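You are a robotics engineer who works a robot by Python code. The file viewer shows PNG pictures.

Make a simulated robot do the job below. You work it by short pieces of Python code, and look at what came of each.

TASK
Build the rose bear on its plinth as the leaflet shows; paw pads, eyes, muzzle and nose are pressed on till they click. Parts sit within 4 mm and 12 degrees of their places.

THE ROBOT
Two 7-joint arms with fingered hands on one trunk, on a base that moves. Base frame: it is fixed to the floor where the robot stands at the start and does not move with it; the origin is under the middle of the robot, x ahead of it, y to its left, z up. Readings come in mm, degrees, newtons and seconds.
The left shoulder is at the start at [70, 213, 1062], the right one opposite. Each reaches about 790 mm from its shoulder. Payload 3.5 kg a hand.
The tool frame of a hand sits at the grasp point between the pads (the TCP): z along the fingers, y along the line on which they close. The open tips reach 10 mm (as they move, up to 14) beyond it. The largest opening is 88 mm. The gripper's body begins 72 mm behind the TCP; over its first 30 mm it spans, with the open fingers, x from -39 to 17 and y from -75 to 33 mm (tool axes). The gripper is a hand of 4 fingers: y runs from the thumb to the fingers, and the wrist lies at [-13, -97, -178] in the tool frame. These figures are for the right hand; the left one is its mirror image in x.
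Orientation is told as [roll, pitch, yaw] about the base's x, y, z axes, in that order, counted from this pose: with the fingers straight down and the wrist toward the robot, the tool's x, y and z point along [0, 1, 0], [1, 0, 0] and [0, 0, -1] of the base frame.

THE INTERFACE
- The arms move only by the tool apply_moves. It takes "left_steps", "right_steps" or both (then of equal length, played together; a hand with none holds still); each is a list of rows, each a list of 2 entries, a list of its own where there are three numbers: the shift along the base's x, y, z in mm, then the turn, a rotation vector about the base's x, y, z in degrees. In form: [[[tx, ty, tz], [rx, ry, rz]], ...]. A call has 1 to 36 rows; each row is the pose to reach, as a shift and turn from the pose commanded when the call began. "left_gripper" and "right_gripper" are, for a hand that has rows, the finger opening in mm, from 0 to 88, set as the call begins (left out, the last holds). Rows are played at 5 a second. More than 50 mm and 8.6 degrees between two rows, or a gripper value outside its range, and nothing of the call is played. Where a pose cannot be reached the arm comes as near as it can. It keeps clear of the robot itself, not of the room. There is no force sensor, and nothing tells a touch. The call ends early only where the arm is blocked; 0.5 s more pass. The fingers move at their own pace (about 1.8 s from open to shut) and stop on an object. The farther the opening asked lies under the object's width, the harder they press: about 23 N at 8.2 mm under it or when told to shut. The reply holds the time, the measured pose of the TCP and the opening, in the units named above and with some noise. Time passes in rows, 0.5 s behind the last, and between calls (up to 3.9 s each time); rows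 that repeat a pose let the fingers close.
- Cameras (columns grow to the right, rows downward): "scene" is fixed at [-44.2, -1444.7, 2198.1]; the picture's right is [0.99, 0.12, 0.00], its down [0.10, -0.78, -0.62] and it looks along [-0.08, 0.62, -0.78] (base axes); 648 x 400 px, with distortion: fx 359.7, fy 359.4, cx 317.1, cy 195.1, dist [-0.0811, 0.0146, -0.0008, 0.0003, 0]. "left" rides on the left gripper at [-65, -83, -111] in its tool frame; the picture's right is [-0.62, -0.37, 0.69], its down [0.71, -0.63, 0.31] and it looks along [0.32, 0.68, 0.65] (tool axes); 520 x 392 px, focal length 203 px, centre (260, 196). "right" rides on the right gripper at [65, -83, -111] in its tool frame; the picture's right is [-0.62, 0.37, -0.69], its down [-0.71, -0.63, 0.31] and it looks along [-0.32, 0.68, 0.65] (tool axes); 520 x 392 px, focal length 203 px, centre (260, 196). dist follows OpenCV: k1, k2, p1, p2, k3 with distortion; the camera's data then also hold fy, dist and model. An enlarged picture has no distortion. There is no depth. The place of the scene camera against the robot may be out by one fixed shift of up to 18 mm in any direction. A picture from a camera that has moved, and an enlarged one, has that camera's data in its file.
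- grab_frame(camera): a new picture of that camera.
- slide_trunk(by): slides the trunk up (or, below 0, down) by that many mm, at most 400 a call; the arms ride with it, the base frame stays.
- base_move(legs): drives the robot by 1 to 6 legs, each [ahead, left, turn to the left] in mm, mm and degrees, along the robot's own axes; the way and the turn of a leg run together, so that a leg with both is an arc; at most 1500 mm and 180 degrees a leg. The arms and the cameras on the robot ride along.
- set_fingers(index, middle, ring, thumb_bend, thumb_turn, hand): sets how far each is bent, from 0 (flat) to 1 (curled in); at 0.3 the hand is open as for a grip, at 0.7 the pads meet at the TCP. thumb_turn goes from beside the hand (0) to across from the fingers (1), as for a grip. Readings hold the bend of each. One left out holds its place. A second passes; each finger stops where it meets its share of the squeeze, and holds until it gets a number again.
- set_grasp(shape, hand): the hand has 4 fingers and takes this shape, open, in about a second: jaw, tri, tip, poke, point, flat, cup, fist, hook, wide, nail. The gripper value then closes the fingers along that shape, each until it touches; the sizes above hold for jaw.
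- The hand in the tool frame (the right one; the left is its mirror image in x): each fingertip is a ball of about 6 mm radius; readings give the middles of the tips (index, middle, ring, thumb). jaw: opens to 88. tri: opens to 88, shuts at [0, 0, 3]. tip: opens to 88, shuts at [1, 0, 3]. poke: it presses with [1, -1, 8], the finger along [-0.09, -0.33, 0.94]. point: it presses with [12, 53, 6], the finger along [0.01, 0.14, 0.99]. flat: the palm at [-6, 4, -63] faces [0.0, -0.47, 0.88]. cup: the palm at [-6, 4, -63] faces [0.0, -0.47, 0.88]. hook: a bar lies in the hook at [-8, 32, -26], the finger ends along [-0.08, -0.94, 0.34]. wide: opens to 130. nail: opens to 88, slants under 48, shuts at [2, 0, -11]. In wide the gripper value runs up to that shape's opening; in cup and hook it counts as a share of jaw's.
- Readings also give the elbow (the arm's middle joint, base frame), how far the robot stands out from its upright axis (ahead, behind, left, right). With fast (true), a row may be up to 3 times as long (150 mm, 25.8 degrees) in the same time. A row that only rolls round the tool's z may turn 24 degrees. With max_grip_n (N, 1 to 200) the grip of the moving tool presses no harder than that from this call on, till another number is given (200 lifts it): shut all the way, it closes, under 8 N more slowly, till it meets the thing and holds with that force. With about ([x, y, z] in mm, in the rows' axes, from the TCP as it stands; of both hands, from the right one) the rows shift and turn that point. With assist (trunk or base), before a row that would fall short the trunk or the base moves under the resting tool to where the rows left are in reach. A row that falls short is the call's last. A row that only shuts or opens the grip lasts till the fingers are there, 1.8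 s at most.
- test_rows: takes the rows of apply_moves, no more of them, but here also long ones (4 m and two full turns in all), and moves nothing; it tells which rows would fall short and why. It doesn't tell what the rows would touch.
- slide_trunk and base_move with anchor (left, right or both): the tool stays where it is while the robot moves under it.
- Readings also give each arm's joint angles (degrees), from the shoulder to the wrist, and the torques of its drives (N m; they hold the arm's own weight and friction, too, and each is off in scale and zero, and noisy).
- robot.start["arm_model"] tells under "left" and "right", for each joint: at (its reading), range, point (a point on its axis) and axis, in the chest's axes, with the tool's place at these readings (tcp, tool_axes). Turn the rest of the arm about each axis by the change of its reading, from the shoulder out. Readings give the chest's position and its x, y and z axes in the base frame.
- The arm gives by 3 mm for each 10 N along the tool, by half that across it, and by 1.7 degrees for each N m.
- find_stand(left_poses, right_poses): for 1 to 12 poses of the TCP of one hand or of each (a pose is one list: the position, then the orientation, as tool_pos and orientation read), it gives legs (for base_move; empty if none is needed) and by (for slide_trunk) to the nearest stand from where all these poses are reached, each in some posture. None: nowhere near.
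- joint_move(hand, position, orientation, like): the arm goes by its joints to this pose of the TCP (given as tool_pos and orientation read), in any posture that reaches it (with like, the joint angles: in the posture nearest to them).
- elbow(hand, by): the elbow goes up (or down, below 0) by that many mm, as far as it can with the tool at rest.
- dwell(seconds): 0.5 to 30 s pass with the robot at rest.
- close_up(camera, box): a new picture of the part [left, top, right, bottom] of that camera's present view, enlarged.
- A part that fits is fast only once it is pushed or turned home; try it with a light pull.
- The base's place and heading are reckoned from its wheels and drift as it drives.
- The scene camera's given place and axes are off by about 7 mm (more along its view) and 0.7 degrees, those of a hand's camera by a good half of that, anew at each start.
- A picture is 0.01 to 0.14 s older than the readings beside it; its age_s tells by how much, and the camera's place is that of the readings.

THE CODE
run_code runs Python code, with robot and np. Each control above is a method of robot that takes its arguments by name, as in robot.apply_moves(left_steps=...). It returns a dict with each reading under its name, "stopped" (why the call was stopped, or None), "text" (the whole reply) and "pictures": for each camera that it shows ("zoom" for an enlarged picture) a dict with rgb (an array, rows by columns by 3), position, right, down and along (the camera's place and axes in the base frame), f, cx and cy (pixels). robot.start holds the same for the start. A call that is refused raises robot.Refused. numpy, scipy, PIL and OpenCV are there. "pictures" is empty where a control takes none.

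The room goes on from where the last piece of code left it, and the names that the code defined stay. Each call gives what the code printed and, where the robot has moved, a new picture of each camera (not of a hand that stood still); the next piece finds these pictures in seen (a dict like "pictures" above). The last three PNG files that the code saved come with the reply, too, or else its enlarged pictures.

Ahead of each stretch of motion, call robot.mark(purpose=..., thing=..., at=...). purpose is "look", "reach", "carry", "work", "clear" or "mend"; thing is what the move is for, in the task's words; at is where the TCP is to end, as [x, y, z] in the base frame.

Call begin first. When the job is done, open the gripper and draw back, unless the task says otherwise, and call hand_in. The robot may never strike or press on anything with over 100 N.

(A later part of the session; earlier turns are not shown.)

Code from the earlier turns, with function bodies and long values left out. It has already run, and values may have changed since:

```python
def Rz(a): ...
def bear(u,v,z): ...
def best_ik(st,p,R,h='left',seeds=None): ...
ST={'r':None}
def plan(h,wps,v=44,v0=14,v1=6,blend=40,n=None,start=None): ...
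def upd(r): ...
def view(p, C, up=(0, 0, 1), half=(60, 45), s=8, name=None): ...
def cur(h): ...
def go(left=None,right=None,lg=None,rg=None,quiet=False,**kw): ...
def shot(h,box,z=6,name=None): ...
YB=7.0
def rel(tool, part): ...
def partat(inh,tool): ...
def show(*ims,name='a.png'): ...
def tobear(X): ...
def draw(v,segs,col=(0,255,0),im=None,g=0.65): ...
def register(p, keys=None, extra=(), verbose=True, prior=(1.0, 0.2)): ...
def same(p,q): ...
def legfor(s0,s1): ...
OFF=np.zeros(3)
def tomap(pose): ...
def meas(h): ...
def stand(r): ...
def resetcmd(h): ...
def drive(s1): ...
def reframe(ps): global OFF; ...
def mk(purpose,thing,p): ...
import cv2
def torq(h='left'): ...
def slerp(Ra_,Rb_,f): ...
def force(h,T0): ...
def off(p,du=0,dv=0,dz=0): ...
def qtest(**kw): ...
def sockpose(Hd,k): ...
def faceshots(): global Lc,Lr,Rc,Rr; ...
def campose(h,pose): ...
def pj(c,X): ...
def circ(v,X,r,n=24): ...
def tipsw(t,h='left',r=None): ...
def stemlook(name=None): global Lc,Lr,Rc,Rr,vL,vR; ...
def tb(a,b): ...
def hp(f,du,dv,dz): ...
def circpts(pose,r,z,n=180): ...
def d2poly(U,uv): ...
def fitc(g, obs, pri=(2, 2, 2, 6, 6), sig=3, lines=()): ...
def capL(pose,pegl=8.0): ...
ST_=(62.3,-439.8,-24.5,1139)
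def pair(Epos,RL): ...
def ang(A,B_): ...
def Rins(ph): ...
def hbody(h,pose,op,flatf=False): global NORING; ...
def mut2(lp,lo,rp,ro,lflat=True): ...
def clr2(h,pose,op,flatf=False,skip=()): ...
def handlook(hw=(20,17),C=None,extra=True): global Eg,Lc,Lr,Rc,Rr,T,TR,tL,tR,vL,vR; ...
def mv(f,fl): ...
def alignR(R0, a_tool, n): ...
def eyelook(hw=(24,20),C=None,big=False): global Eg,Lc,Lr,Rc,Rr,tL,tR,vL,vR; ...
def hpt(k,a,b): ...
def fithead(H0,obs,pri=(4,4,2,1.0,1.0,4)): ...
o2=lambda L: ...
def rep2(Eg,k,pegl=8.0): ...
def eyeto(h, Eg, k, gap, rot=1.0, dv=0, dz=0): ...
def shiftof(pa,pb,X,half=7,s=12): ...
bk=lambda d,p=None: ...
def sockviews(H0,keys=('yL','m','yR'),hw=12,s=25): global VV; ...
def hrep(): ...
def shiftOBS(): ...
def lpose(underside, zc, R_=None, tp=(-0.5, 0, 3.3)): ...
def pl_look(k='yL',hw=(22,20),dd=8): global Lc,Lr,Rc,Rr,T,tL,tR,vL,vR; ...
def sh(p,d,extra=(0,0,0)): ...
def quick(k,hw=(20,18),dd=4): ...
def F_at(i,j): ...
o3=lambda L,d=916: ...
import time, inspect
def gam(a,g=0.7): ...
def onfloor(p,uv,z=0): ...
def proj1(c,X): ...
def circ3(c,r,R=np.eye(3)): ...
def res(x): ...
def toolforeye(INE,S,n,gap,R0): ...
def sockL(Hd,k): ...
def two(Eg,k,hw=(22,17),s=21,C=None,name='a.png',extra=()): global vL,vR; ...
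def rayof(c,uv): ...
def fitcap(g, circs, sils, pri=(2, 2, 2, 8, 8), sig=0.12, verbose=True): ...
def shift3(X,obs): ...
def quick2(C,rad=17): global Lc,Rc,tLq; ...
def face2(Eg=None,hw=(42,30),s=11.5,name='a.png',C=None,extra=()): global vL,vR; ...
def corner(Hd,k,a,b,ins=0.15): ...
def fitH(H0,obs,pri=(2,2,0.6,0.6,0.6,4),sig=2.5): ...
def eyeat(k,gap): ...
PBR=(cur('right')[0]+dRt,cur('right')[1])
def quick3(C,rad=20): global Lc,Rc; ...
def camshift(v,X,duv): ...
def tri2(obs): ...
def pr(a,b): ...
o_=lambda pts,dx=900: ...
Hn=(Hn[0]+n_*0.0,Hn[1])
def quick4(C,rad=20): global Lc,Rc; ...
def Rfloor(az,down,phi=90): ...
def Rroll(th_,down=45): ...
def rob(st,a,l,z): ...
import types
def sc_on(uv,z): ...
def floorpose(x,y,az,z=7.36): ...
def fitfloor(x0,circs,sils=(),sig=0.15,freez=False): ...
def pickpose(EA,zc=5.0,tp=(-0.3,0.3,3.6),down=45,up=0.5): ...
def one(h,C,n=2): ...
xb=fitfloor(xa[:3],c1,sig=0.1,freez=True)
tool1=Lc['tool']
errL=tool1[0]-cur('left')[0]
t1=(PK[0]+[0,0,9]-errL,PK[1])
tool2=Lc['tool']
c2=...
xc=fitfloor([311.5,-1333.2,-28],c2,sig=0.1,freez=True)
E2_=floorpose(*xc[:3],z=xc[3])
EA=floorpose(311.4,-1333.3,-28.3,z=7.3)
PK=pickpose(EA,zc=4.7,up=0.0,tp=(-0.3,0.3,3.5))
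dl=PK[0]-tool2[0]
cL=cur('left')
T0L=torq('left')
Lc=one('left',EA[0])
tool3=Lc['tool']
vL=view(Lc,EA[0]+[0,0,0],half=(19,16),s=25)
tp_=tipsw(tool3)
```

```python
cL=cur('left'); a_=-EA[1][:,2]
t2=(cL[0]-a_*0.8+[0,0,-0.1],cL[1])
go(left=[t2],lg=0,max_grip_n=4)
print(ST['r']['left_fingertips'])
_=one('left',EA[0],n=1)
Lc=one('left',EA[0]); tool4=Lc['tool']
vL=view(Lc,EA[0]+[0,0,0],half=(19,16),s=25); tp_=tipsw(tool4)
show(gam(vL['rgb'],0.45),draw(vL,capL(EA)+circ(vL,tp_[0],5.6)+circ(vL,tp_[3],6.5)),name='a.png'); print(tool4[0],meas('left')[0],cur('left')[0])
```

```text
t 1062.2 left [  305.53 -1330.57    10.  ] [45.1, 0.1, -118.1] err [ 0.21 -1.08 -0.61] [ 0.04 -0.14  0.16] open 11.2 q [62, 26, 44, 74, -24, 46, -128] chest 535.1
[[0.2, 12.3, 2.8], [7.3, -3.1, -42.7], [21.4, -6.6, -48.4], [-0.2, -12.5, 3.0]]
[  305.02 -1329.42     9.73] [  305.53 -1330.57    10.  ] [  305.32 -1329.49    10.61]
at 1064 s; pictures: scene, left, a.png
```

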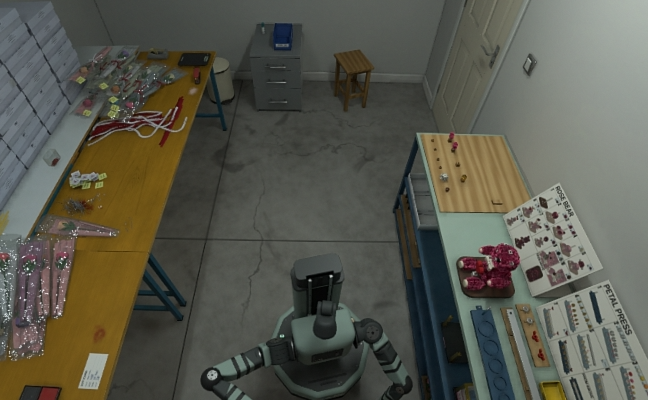

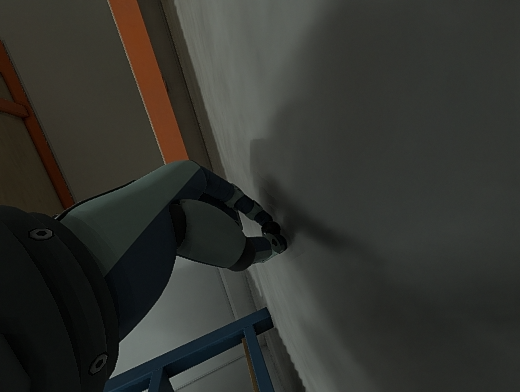

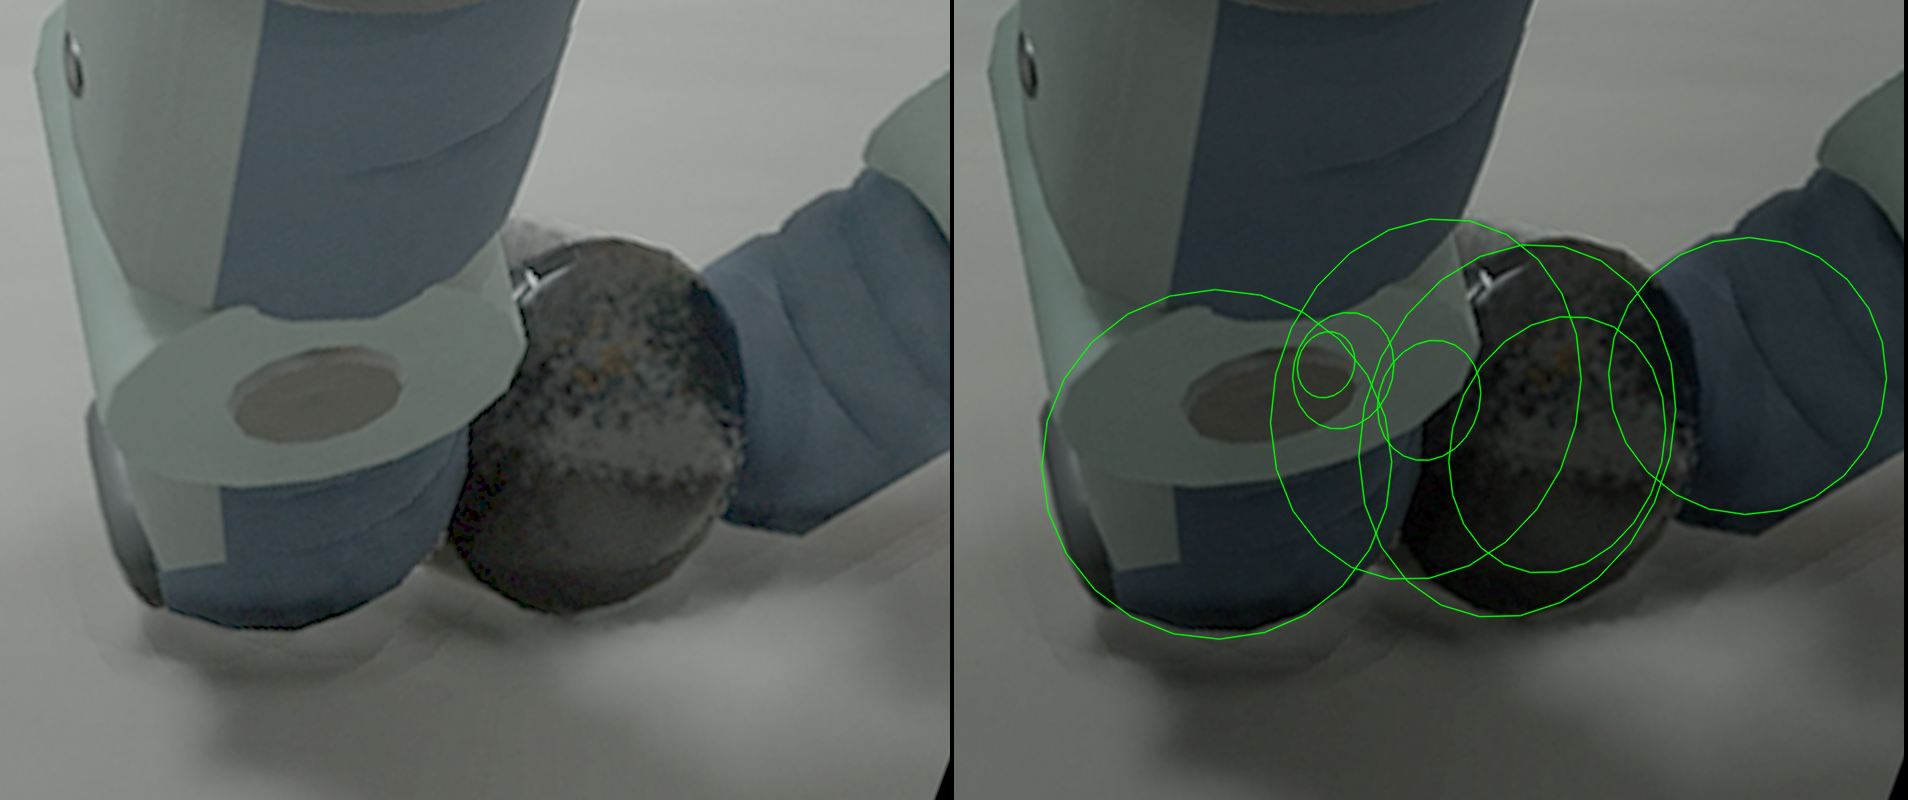

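```python
cL=cur('left')
mk('mend','fallen eye',cL[0]+[0,0,15])
go(left=[(cL[0]+[0,0,dz],cL[1]) for dz in (4,10,15)])
def inhandpic():
    c=campose('left',(np.zeros(3),np.eye(3))); u,v,_=pj(c,np.array([0,0,5.]))
    p=robot.close_up(camera='left',box=[int(u-43),int(v-32),int(u+43),int(v+33)])['pictures']['zoom']
    return p['rgb']
I0=inhandpic(); t0=time.time()
for i in range(8): I1=inhandpic()
r=robot.grab_frame(camera='left'); print(r.get('time_s'),r['text'][:80])
crop=lambda I:cv2.resize(gam(I,0.45)[90:300,150:370],None,fx=4.2,fy=4.2,interpolation=cv2.INTER_CUBIC)
show(crop(I0),crop(I1),name='a.png')
```

```text
t 1065.9 left [  305.42 -1329.27    24.9 ] [45.1, 0.1, -118.1] err [ 0.11  0.22 -0.71] [ 0.04 -0.14  0.16] open 10.9 q [64, 28, 44, 79, -23, 48, -128] chest 535.1
None taken
at 1071 s; pictures: scene, left, a.png
```

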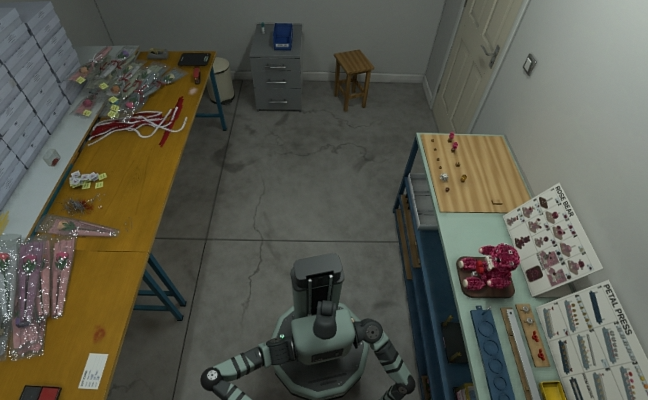

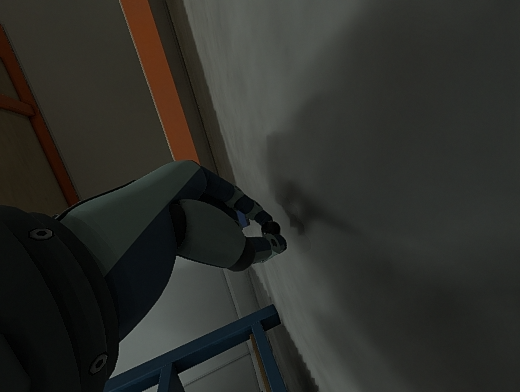

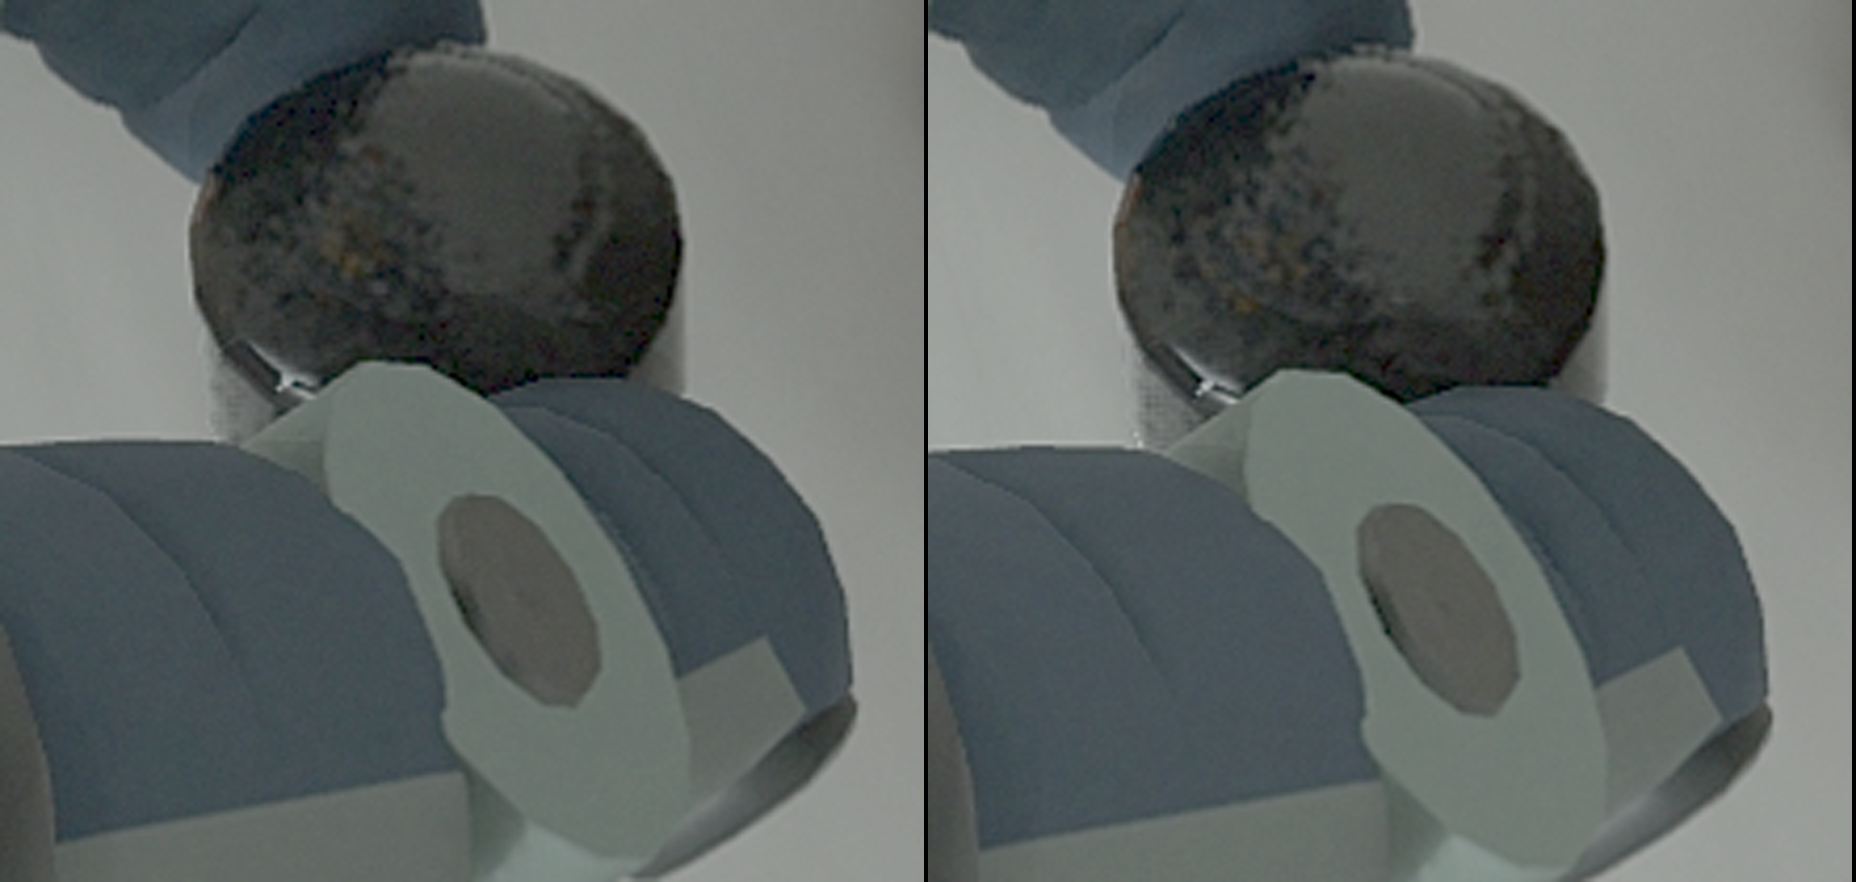

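```python
st_=ST['r']['robot x, y, heading']; stF=(st_[0]+OFF[0],st_[1]+OFF[1],st_[2],ST['r']['chest position'][2]); print(stF)
Lc=one('left',cur('left')[0],n=1); 
INA=rel(tool4,(EA[0]+Rz(-28.3)@np.array([0,-1.0,0.2]),EA[1])); print(INA[0],INA[1][:,2])
cL=cur('left')
for (a,l,z,th_) in [(500,60,-170,-30),(490,30,-180,-30),(510,40,-160,-20)]:
    Rc_=Rz(stF[2]-ST_[2])@Rroll(th_,45)
    CL=(rob(stF,a,l,z),Rc_)
    rows=plan('left',[(cL[0]+[0,0,90],cL[1]),CL],v0=20)
    print(np.round(CL[0]),best_ik(stF,*CL,'left'),len(rows),qtest(left=rows),min(mut2(r_,10,cur('right'),88,False)[0] for r_ in rows))
```

```text
(np.float64(-52.28349765619051), np.float64(-889.869259064302), -70.8, 535.1)
[3.69 1.45 6.85] [-0.71 -0.01 -0.71]
[  169. -1342.   365.] (np.float64(11.502270480412903), array([ 108.35,   31.17,   30.15,  132.5 ,  -57.08,   58.18, -144.18])) 12 (True, 'test: every row is in reach') 189.9
[  137. -1343.   355.] (np.float64(13.087584431605308), array([ 100.68,   25.19,   34.65,  130.91,  -67.6 ,   63.06, -155.89])) 12 (True, 'test: every row is in reach') 157.2
[  153. -1358.   375.] (np.float64(13.74638570047074), array([130.68,  15.37,  33.8 , 130.25,   3.5 ,  58.55, -77.67])) 12 (True, 'test: every row is in reach') 169.7
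at 1075 s; pictures: scene, 6407_zoom.png
```

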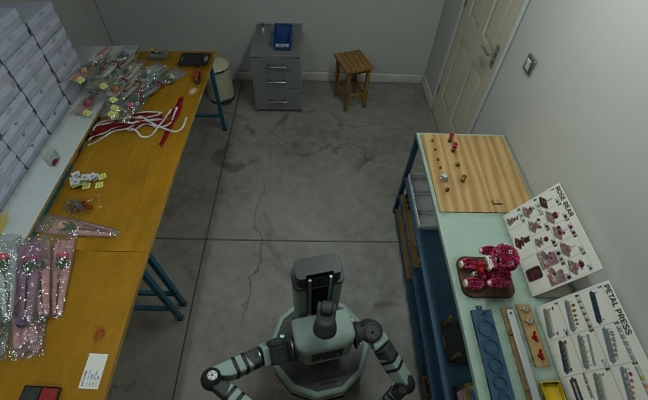

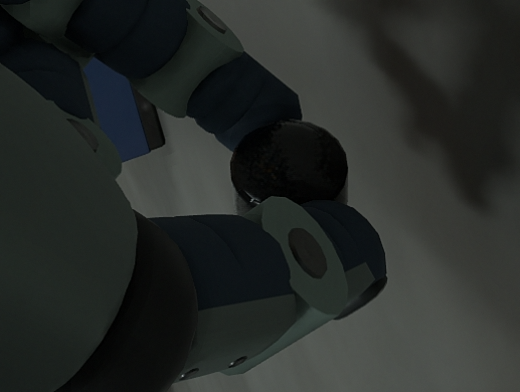

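```python
TH_A=-25
CL=(rob(stF,500,50,-170),Rz(stF[2]-ST_[2])@Rroll(TH_A,45))
rows=plan('left',[(cL[0]+[0,0,90],cL[1]),CL],v0=20)
mk('mend','fallen eye',CL[0]+[0,0,605])
go(left=rows)
el=ST['r']['left_elbow']; print(el,ST['r']['stands out'])
if el[0]<400:
    upd(robot.slide_trunk(by=400)); upd(robot.slide_trunk(by=205)); resetcmd('left'); resetcmd('right')
    print(ST['r']['stopped'],ST['r']['chest position'],ST['r']['left_opening'])
I2=inhandpic(); show(crop(I1),crop(I2),name='a.png')
```

```text
t 1078.3 left [  159.81 -1349.04   364.3 ] [44.8, -25.0, -132.8] err [ 0.44 -3.42 -0.8 ] [ 0.16  0.17 -0.08] open 11.4 q [98, 41, 56, 132, -20, 60, -134] chest 536.6
[419.2, -1048.0, 554.9] [519.0, 265.0, 463.0, 562.0]
at 1079 s; pictures: scene, left, a.png
```

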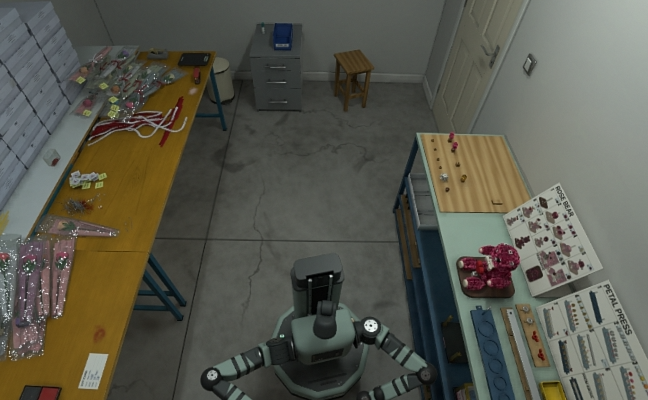

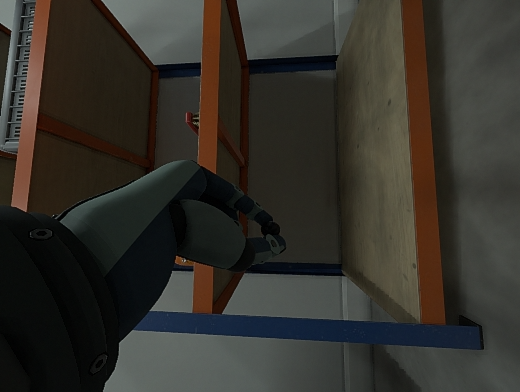

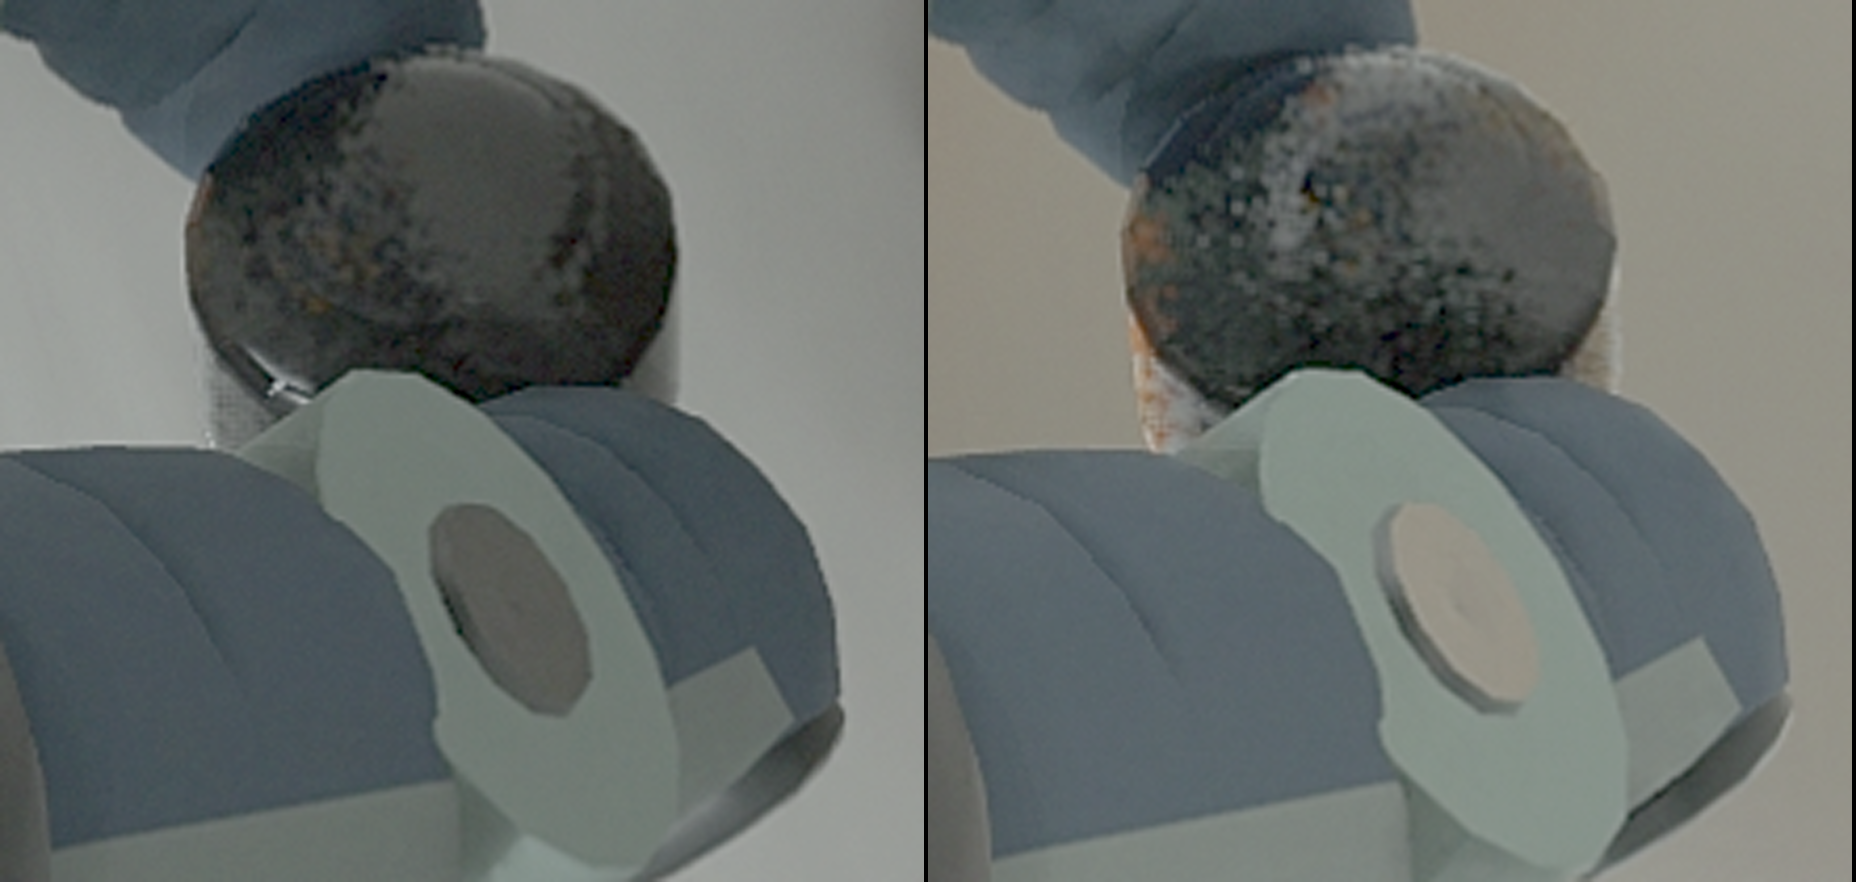

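```python
upd(robot.slide_trunk(by=400)); s1_=ST['r']['stopped']
if s1_ is None: upd(robot.slide_trunk(by=204))
resetcmd('left'); resetcmd('right')
print(s1_,ST['r']['stopped'],ST['r']['chest position'],ST['r']['left_opening'],ST['r']['left_elbow'])
s0=np.array(ST['r']['robot x, y, heading']); S2=(66,-443,-24.5); L_=np.array(legfor(s0,np.array(S2))).reshape(-1)[:3]; print(L_)
for t in np.linspace(0,1,7):
    th_=np.radians(L_[2]*t); k=(np.sin(th_/2)/(th_/2) if abs(th_)>1e-6 else 1)
    b=np.array([s0[0],s0[1],0])+Rz(s0[2]+L_[2]*t/2)@np.array([L_[0],L_[1],0])*t*k; Rb=Rz(s0[2]+L_[2]*t)
    elr=Rz(-s0[2])@(np.array(ST['r']['left_elbow'])-[s0[0],s0[1],0])
    print(np.round(b[:2]),np.round(tobear(b+Rb@[519,50,970])),np.round(tobear(b+Rb@elr)))
```

```text
None None [-53.4, -890.8, 1140.2] 7.9 [416.4, -1049.8, 1153.9]
[-257.1  395.2   46.3]
[ -50. -887.] [-542. -628.  174.] [-266. -342.  357.]
[  -6. -822.] [-428. -540.  174.] [-193. -219.  357.]
[  29. -751.] [-327. -437.  174.] [-137.  -87.  357.]
[  54. -677.] [-241. -321.  174.] [-99.  51. 357.]
[  68. -600.] [-170. -195.  174.] [-81. 193. 357.]
[  72. -521.] [-118.  -60.  174.] [-81. 336. 357.]
[  66. -443.] [-84.  80. 174.] [-100.  478.  357.]
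at 1091 s; pictures: scene, right, left
```

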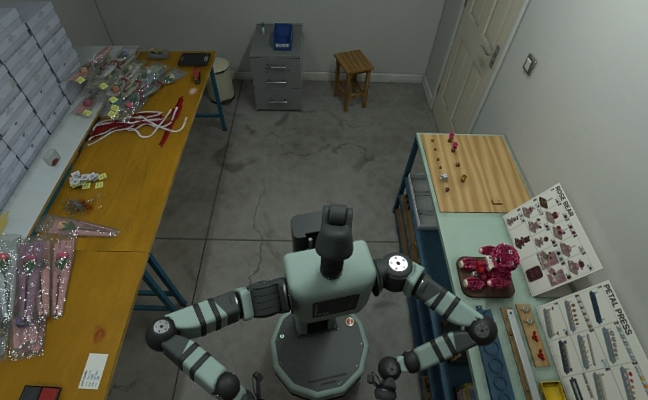

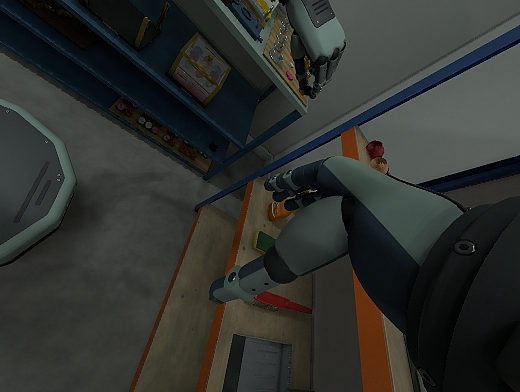

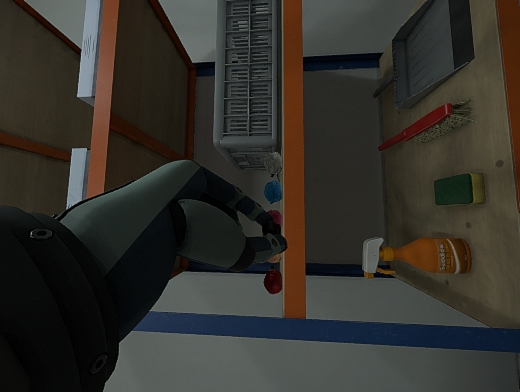

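```python
mk('mend','fallen eye',bear(-103,80,174))
drive(S2)
print(ST['r']['robot x, y, heading'],ST['r']['left_opening'],tobear(cur('left')[0]),tobear(cur('right')[0]))
I3=inhandpic(); show(crop(I1),crop(I3),name='a.png')
```

```text
stand [  52.8 -449.8  -24.1 1140.7] None
[53.2, -447.1, -24.4] 7.8 [-110.61   81.94  171.04] [-341.27  -88.87  171.09]
at 1097 s; pictures: scene, right, left, a.png
```

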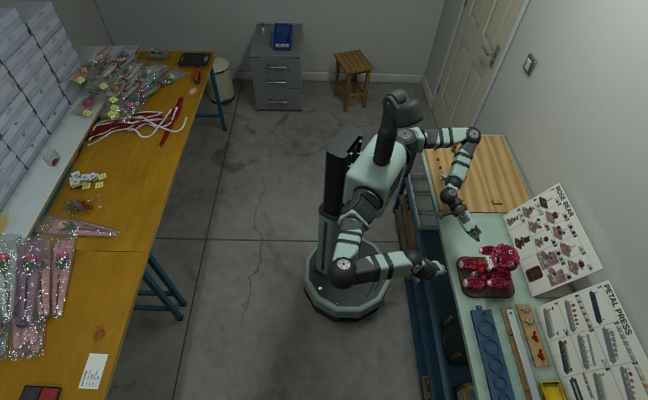

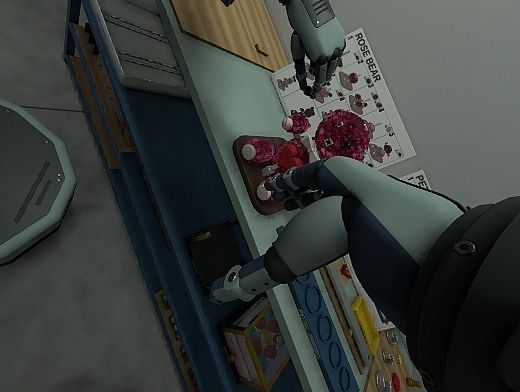

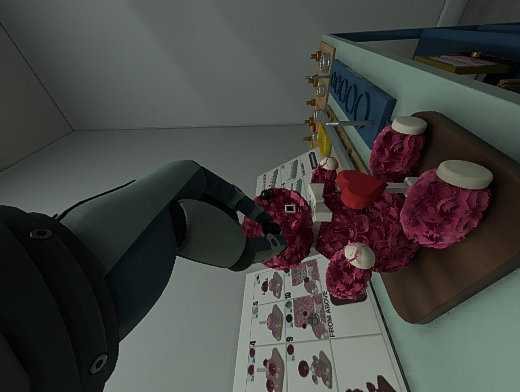

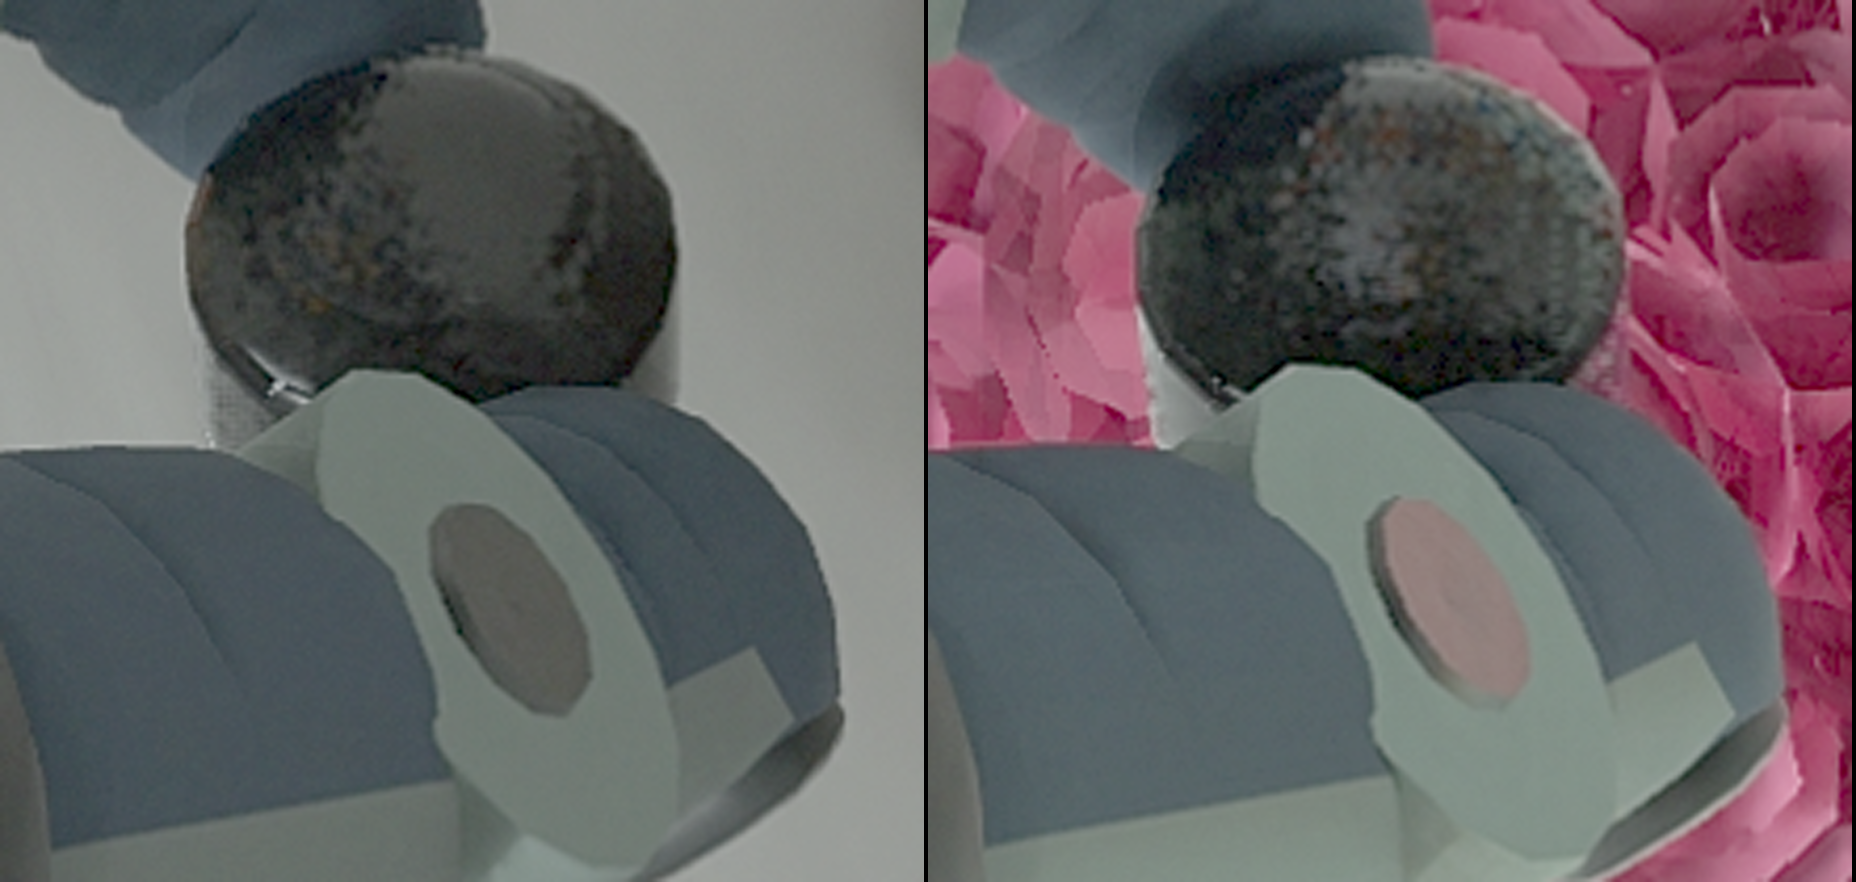

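```python
import dis
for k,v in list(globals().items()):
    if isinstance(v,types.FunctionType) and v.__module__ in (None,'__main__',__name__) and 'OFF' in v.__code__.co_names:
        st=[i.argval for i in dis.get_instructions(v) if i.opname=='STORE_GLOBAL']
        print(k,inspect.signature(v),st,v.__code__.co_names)
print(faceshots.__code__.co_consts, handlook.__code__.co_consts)
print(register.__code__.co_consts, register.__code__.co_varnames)
dis.dis(tomap)
```

```text
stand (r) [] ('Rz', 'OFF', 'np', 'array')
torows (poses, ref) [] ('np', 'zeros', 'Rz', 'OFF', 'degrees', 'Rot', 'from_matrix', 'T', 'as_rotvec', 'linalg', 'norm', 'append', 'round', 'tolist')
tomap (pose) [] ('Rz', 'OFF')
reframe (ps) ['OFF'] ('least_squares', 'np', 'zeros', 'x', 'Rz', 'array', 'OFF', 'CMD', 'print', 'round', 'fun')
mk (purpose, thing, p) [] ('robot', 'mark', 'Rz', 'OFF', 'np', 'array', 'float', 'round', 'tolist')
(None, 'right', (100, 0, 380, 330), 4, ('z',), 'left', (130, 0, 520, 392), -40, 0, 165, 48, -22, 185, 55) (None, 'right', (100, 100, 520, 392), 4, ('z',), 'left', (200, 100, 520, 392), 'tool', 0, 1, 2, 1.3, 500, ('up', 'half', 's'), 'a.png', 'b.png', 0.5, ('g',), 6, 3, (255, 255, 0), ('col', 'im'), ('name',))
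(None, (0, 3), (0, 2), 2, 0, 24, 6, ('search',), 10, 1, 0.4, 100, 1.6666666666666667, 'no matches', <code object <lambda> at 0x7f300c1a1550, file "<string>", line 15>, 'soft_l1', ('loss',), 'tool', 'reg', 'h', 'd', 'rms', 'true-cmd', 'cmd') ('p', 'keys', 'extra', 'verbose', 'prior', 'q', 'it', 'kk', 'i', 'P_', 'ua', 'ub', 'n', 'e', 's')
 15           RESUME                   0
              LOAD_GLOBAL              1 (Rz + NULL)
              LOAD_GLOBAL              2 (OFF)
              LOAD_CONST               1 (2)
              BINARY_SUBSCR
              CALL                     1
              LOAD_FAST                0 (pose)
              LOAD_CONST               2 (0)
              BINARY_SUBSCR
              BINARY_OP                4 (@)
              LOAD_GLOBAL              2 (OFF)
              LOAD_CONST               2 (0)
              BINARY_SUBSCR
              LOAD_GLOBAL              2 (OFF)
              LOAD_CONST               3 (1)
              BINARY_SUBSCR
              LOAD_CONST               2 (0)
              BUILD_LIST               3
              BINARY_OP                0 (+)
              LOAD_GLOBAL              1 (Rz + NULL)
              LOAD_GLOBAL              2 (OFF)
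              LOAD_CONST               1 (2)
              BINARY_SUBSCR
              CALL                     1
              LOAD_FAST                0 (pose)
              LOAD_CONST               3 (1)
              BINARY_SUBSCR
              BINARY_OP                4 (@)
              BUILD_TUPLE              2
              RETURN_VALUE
at 1097 s; pictures: none, as the robot has not moved
```

```python
Rr=register(shot('right',[272,30,420,175],z=4))
Lr=register(shot('left',[235,215,405,392],z=3))
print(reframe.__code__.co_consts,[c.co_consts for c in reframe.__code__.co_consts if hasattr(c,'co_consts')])
print(tobear(Lr['tool'][0]),tobear(meas('left')[0]),tobear(Rr['tool'][0]),tobear(meas('right')[0]))
```

```text
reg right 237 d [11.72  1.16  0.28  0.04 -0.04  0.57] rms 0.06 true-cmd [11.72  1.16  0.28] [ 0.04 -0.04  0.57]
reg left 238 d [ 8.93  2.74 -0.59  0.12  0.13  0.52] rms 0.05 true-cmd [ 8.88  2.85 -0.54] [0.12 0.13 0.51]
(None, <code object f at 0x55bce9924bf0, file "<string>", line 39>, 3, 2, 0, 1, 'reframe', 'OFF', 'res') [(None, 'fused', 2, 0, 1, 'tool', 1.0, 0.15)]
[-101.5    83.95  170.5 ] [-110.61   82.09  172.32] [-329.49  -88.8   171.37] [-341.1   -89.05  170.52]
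at 1103 s; pictures: 6428_zoom.png, 6429_zoom.png, 6430_zoom.png
```

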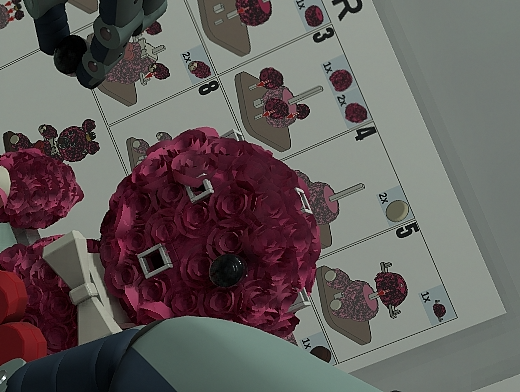

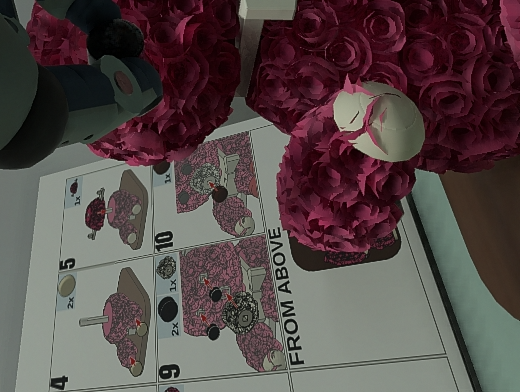

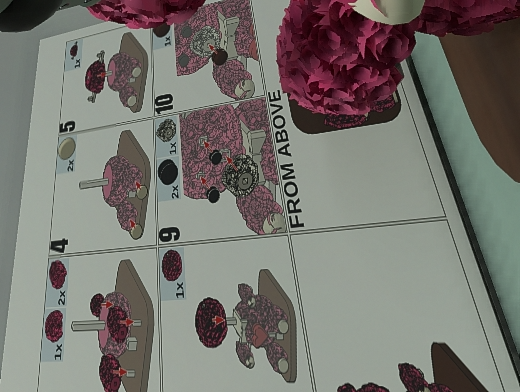

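```python
reframe([Rr,Lr])
st_=stand(ST['r']); ST_=(st_[0],st_[1],st_[2],st_[3]); print(ST_)
# quick head check from the pictures just taken
Lc,Rc=Lr,Rr
face2(eyeat('yR',0.85),hw=(42,30),s=11)
hc=tobear(Hn[0]); RB_=PBR[1]
itip=np.array([5.1,50.1,1.7])
def bracepose(vt,rad,z=167):
    ut=hc[0]+np.sqrt(rad**2-(vt-hc[1])**2); return (bear(ut,vt,z)-RB_@itip+Rz(YB)@np.array([3.3,0,0.8]),RB_)
PB3=bracepose(8,67); print(tobear(PB3[0]),clr2('right',PB3,88),clr2('right',PB3,88,skip=('head',)))
cR=cur('right')
wr=[(PBR[0]+Rz(YB)@np.array([-160,-85,45]),slerp(RB_,cR[1],0.5)),(PBR[0]+Rz(YB)@np.array([-46,-72,30]),RB_),(PBR[0]+Rz(YB)@np.array([-3,-34,4]),RB_),(PBR[0]+Rz(YB)@np.array([6,0,0]),RB_),PB3]
rr=plan('right',wr,blend=25); print(len(rr),[clr2('right',r_,88)[0] for r_ in rr])
```

```text
reframe [ 3.51 -2.18  0.55] OFF [ 1.06 -5.17  0.82] res [-0.5 -0.2 -0.1  0.5  0.2  0.2]
(np.float64(60.61693848984748), np.float64(-451.4697849197158), np.float64(-23.584275484009936), 1140.7)
panel (660, 924, 3)
[ 38.05 -32.33 170.52] (3.7, 'earsR') (3.7, 'earsR')
14 [146.9, 134.1, 103.9, 79.2, 97.6, 95.8, 70.0, 45.8, 31.8, 18.8, 13.8, 11.0, 8.4, 3.7]
at 1103 s; pictures: a.png
```

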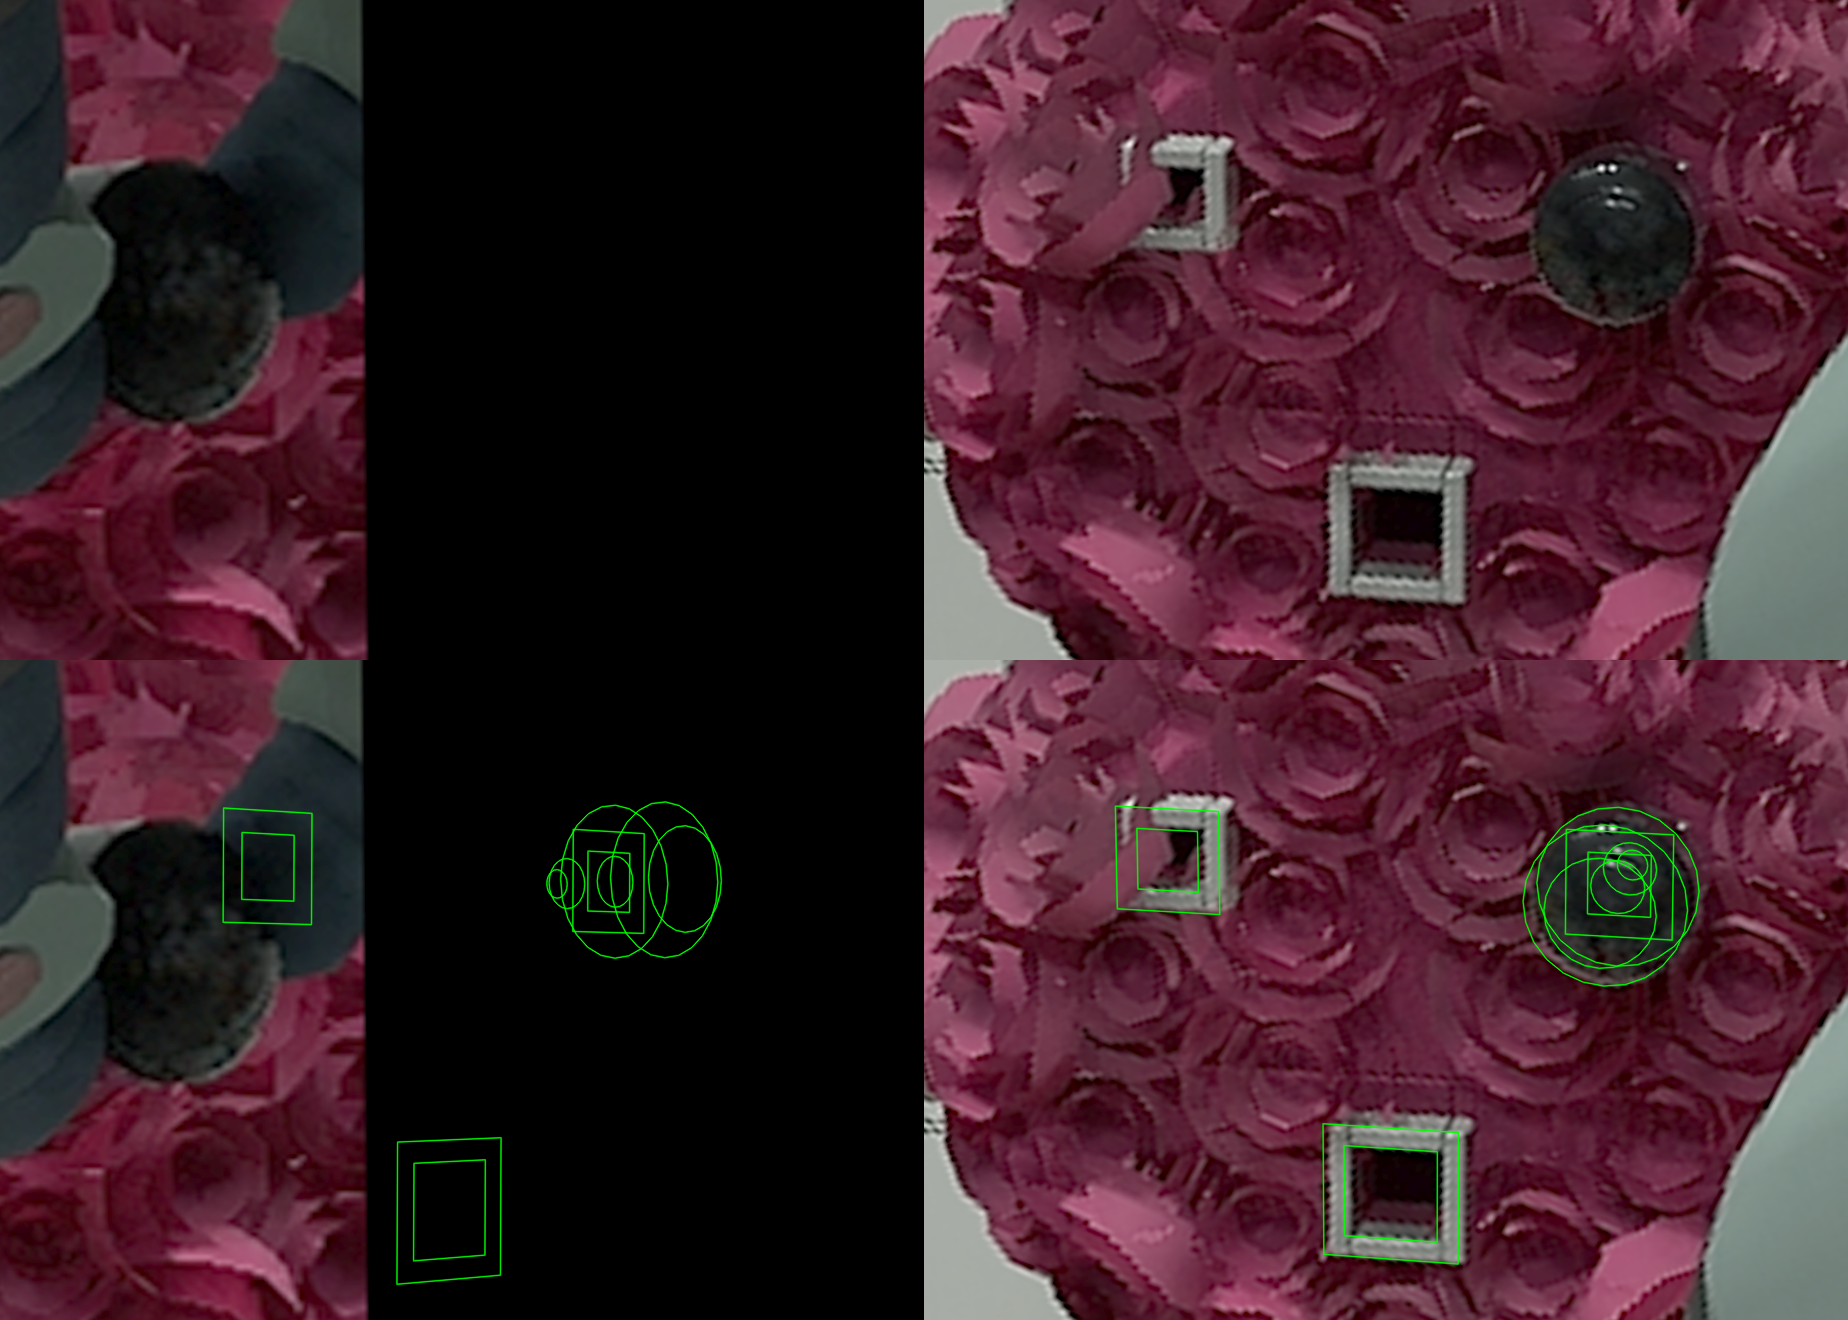

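```python
PB3=bracepose(2,67); print([clr2('right',off(PB3,du),88) for du in (0,-8,-16,-22)])
wr[-1]=PB3; wr[-2]=(PBR[0]+Rz(YB)@np.array([5,-3,0]),RB_)
rr=plan('right',wr,blend=25)
Hn=(Hn[0]+Rz(YB)@np.array([0.6,-0.6,0]),Hn[1])
SL,nL=sockpose(Hn,'yL'); S_,n_=SL,nL
INA=(INA[0]+np.array([-0.3,-0.4,0.3]),INA[1])
tA=toolforeye(INA,SL,nL,16,Rroll(TH_A,45))
cL=cur('left')
rl=plan('left',[(tA[0]+nL*22,tA[1]),tA],n=8); rl=[cL]*(len(rr)-len(rl)-3)+rl; rl=rl+[rl[-1]]*0
rl=plan('left',[(tA[0]+nL*22,tA[1]),tA],n=len(rr))
ok=qtest(left=rl,right=rr); mu=[mut2(a,10,b,88,False)[0] for a,b in zip(rl,rr)]; print(ok,mu,[clr2('left',r_,10)[0] for r_ in rl],tobear(tA[0]))
if ok[0] and min(mu)>22:
    mk('carry','eye',tA[0])
    go(left=rl,right=rr)
```

```text
[(8.4, 'head'), (1.1, 'head'), (-6.9, 'head'), (-12.8, 'head')]
(True, 'test: every row is in reach') [170.0, 157.1, 138.9, 125.0, 116.8, 117.6, 114.2, 114.6, 124.5, 111.2, 77.6, 54.8, 43.6, 38.7] [61.3, 60.8, 60.5, 56.6, 51.7, 47.2, 43.1, 39.3, 34.9, 29.0, 21.8, 17.4, 15.1, 14.1] [-60.39  23.97 179.52]
t 1108.8 left [ 587.72 -665.79  975.7 ] [45.3, -24.9, -86.4] err [ 0.1   0.64 -0.31] [ 0.11 -0.03  0.21] open 7.8 q [98, 33, 66, 118, 1, 55, -116] chest 1137.9
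t 1108.8 right [ 690.03 -721.64  964.7 ] [-12.2, 0.0, 52.4] err [-1.82 -2.35 -2.31] [-0.12 -0.16 -0.11] open 81.5 q [105, -2, 45, 35, 17, -47, -90] chest 1137.9
at 1109 s; pictures: scene, right, left
```

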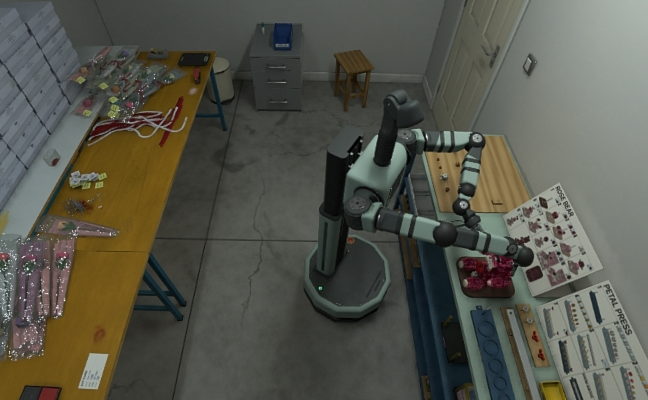

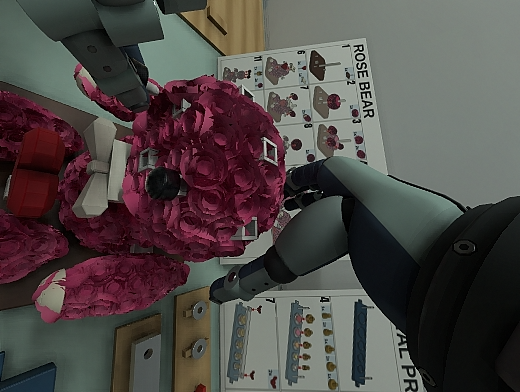

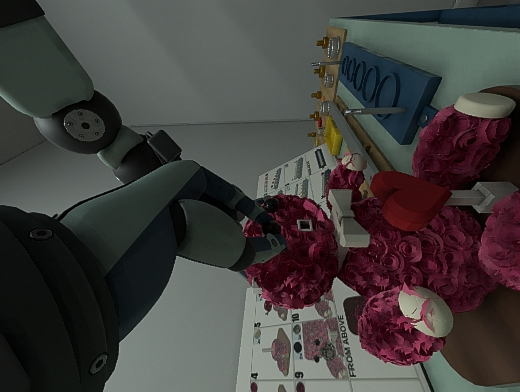

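```python
Rr=register(shot('right',[225,40,390,392],z=3))
Lr=register(shot('left',[240,262,400,392],z=3))
tL=Lr['tool']
Rc=same(shot('right',[120,70,206,200],z=6),Rr); Lc=same(shot('left',[240,190,326,255],z=6),Lr)
Eg=partat(INA,tL)
face2(Eg,hw=(40,30),s=12,C=Hn[0]+Hn[1]@np.array([-42,3,48.]),extra=capL(eyeat('yR',0.85)))
```

```text
reg right 291 d [-1.22  0.97 -0.11  0.04  0.06  0.02] rms 0.05 true-cmd [-2.54 -0.1  -0.78] [-0.04 -0.08 -0.06]
reg left 157 d [-1.52  0.09 -0.71  0.08  0.1  -0.  ] rms 0.06 true-cmd [-1.84  0.89 -0.78] [0.11 0.04 0.17]
panel (720, 960, 3)
at 1118 s; pictures: a.png
```

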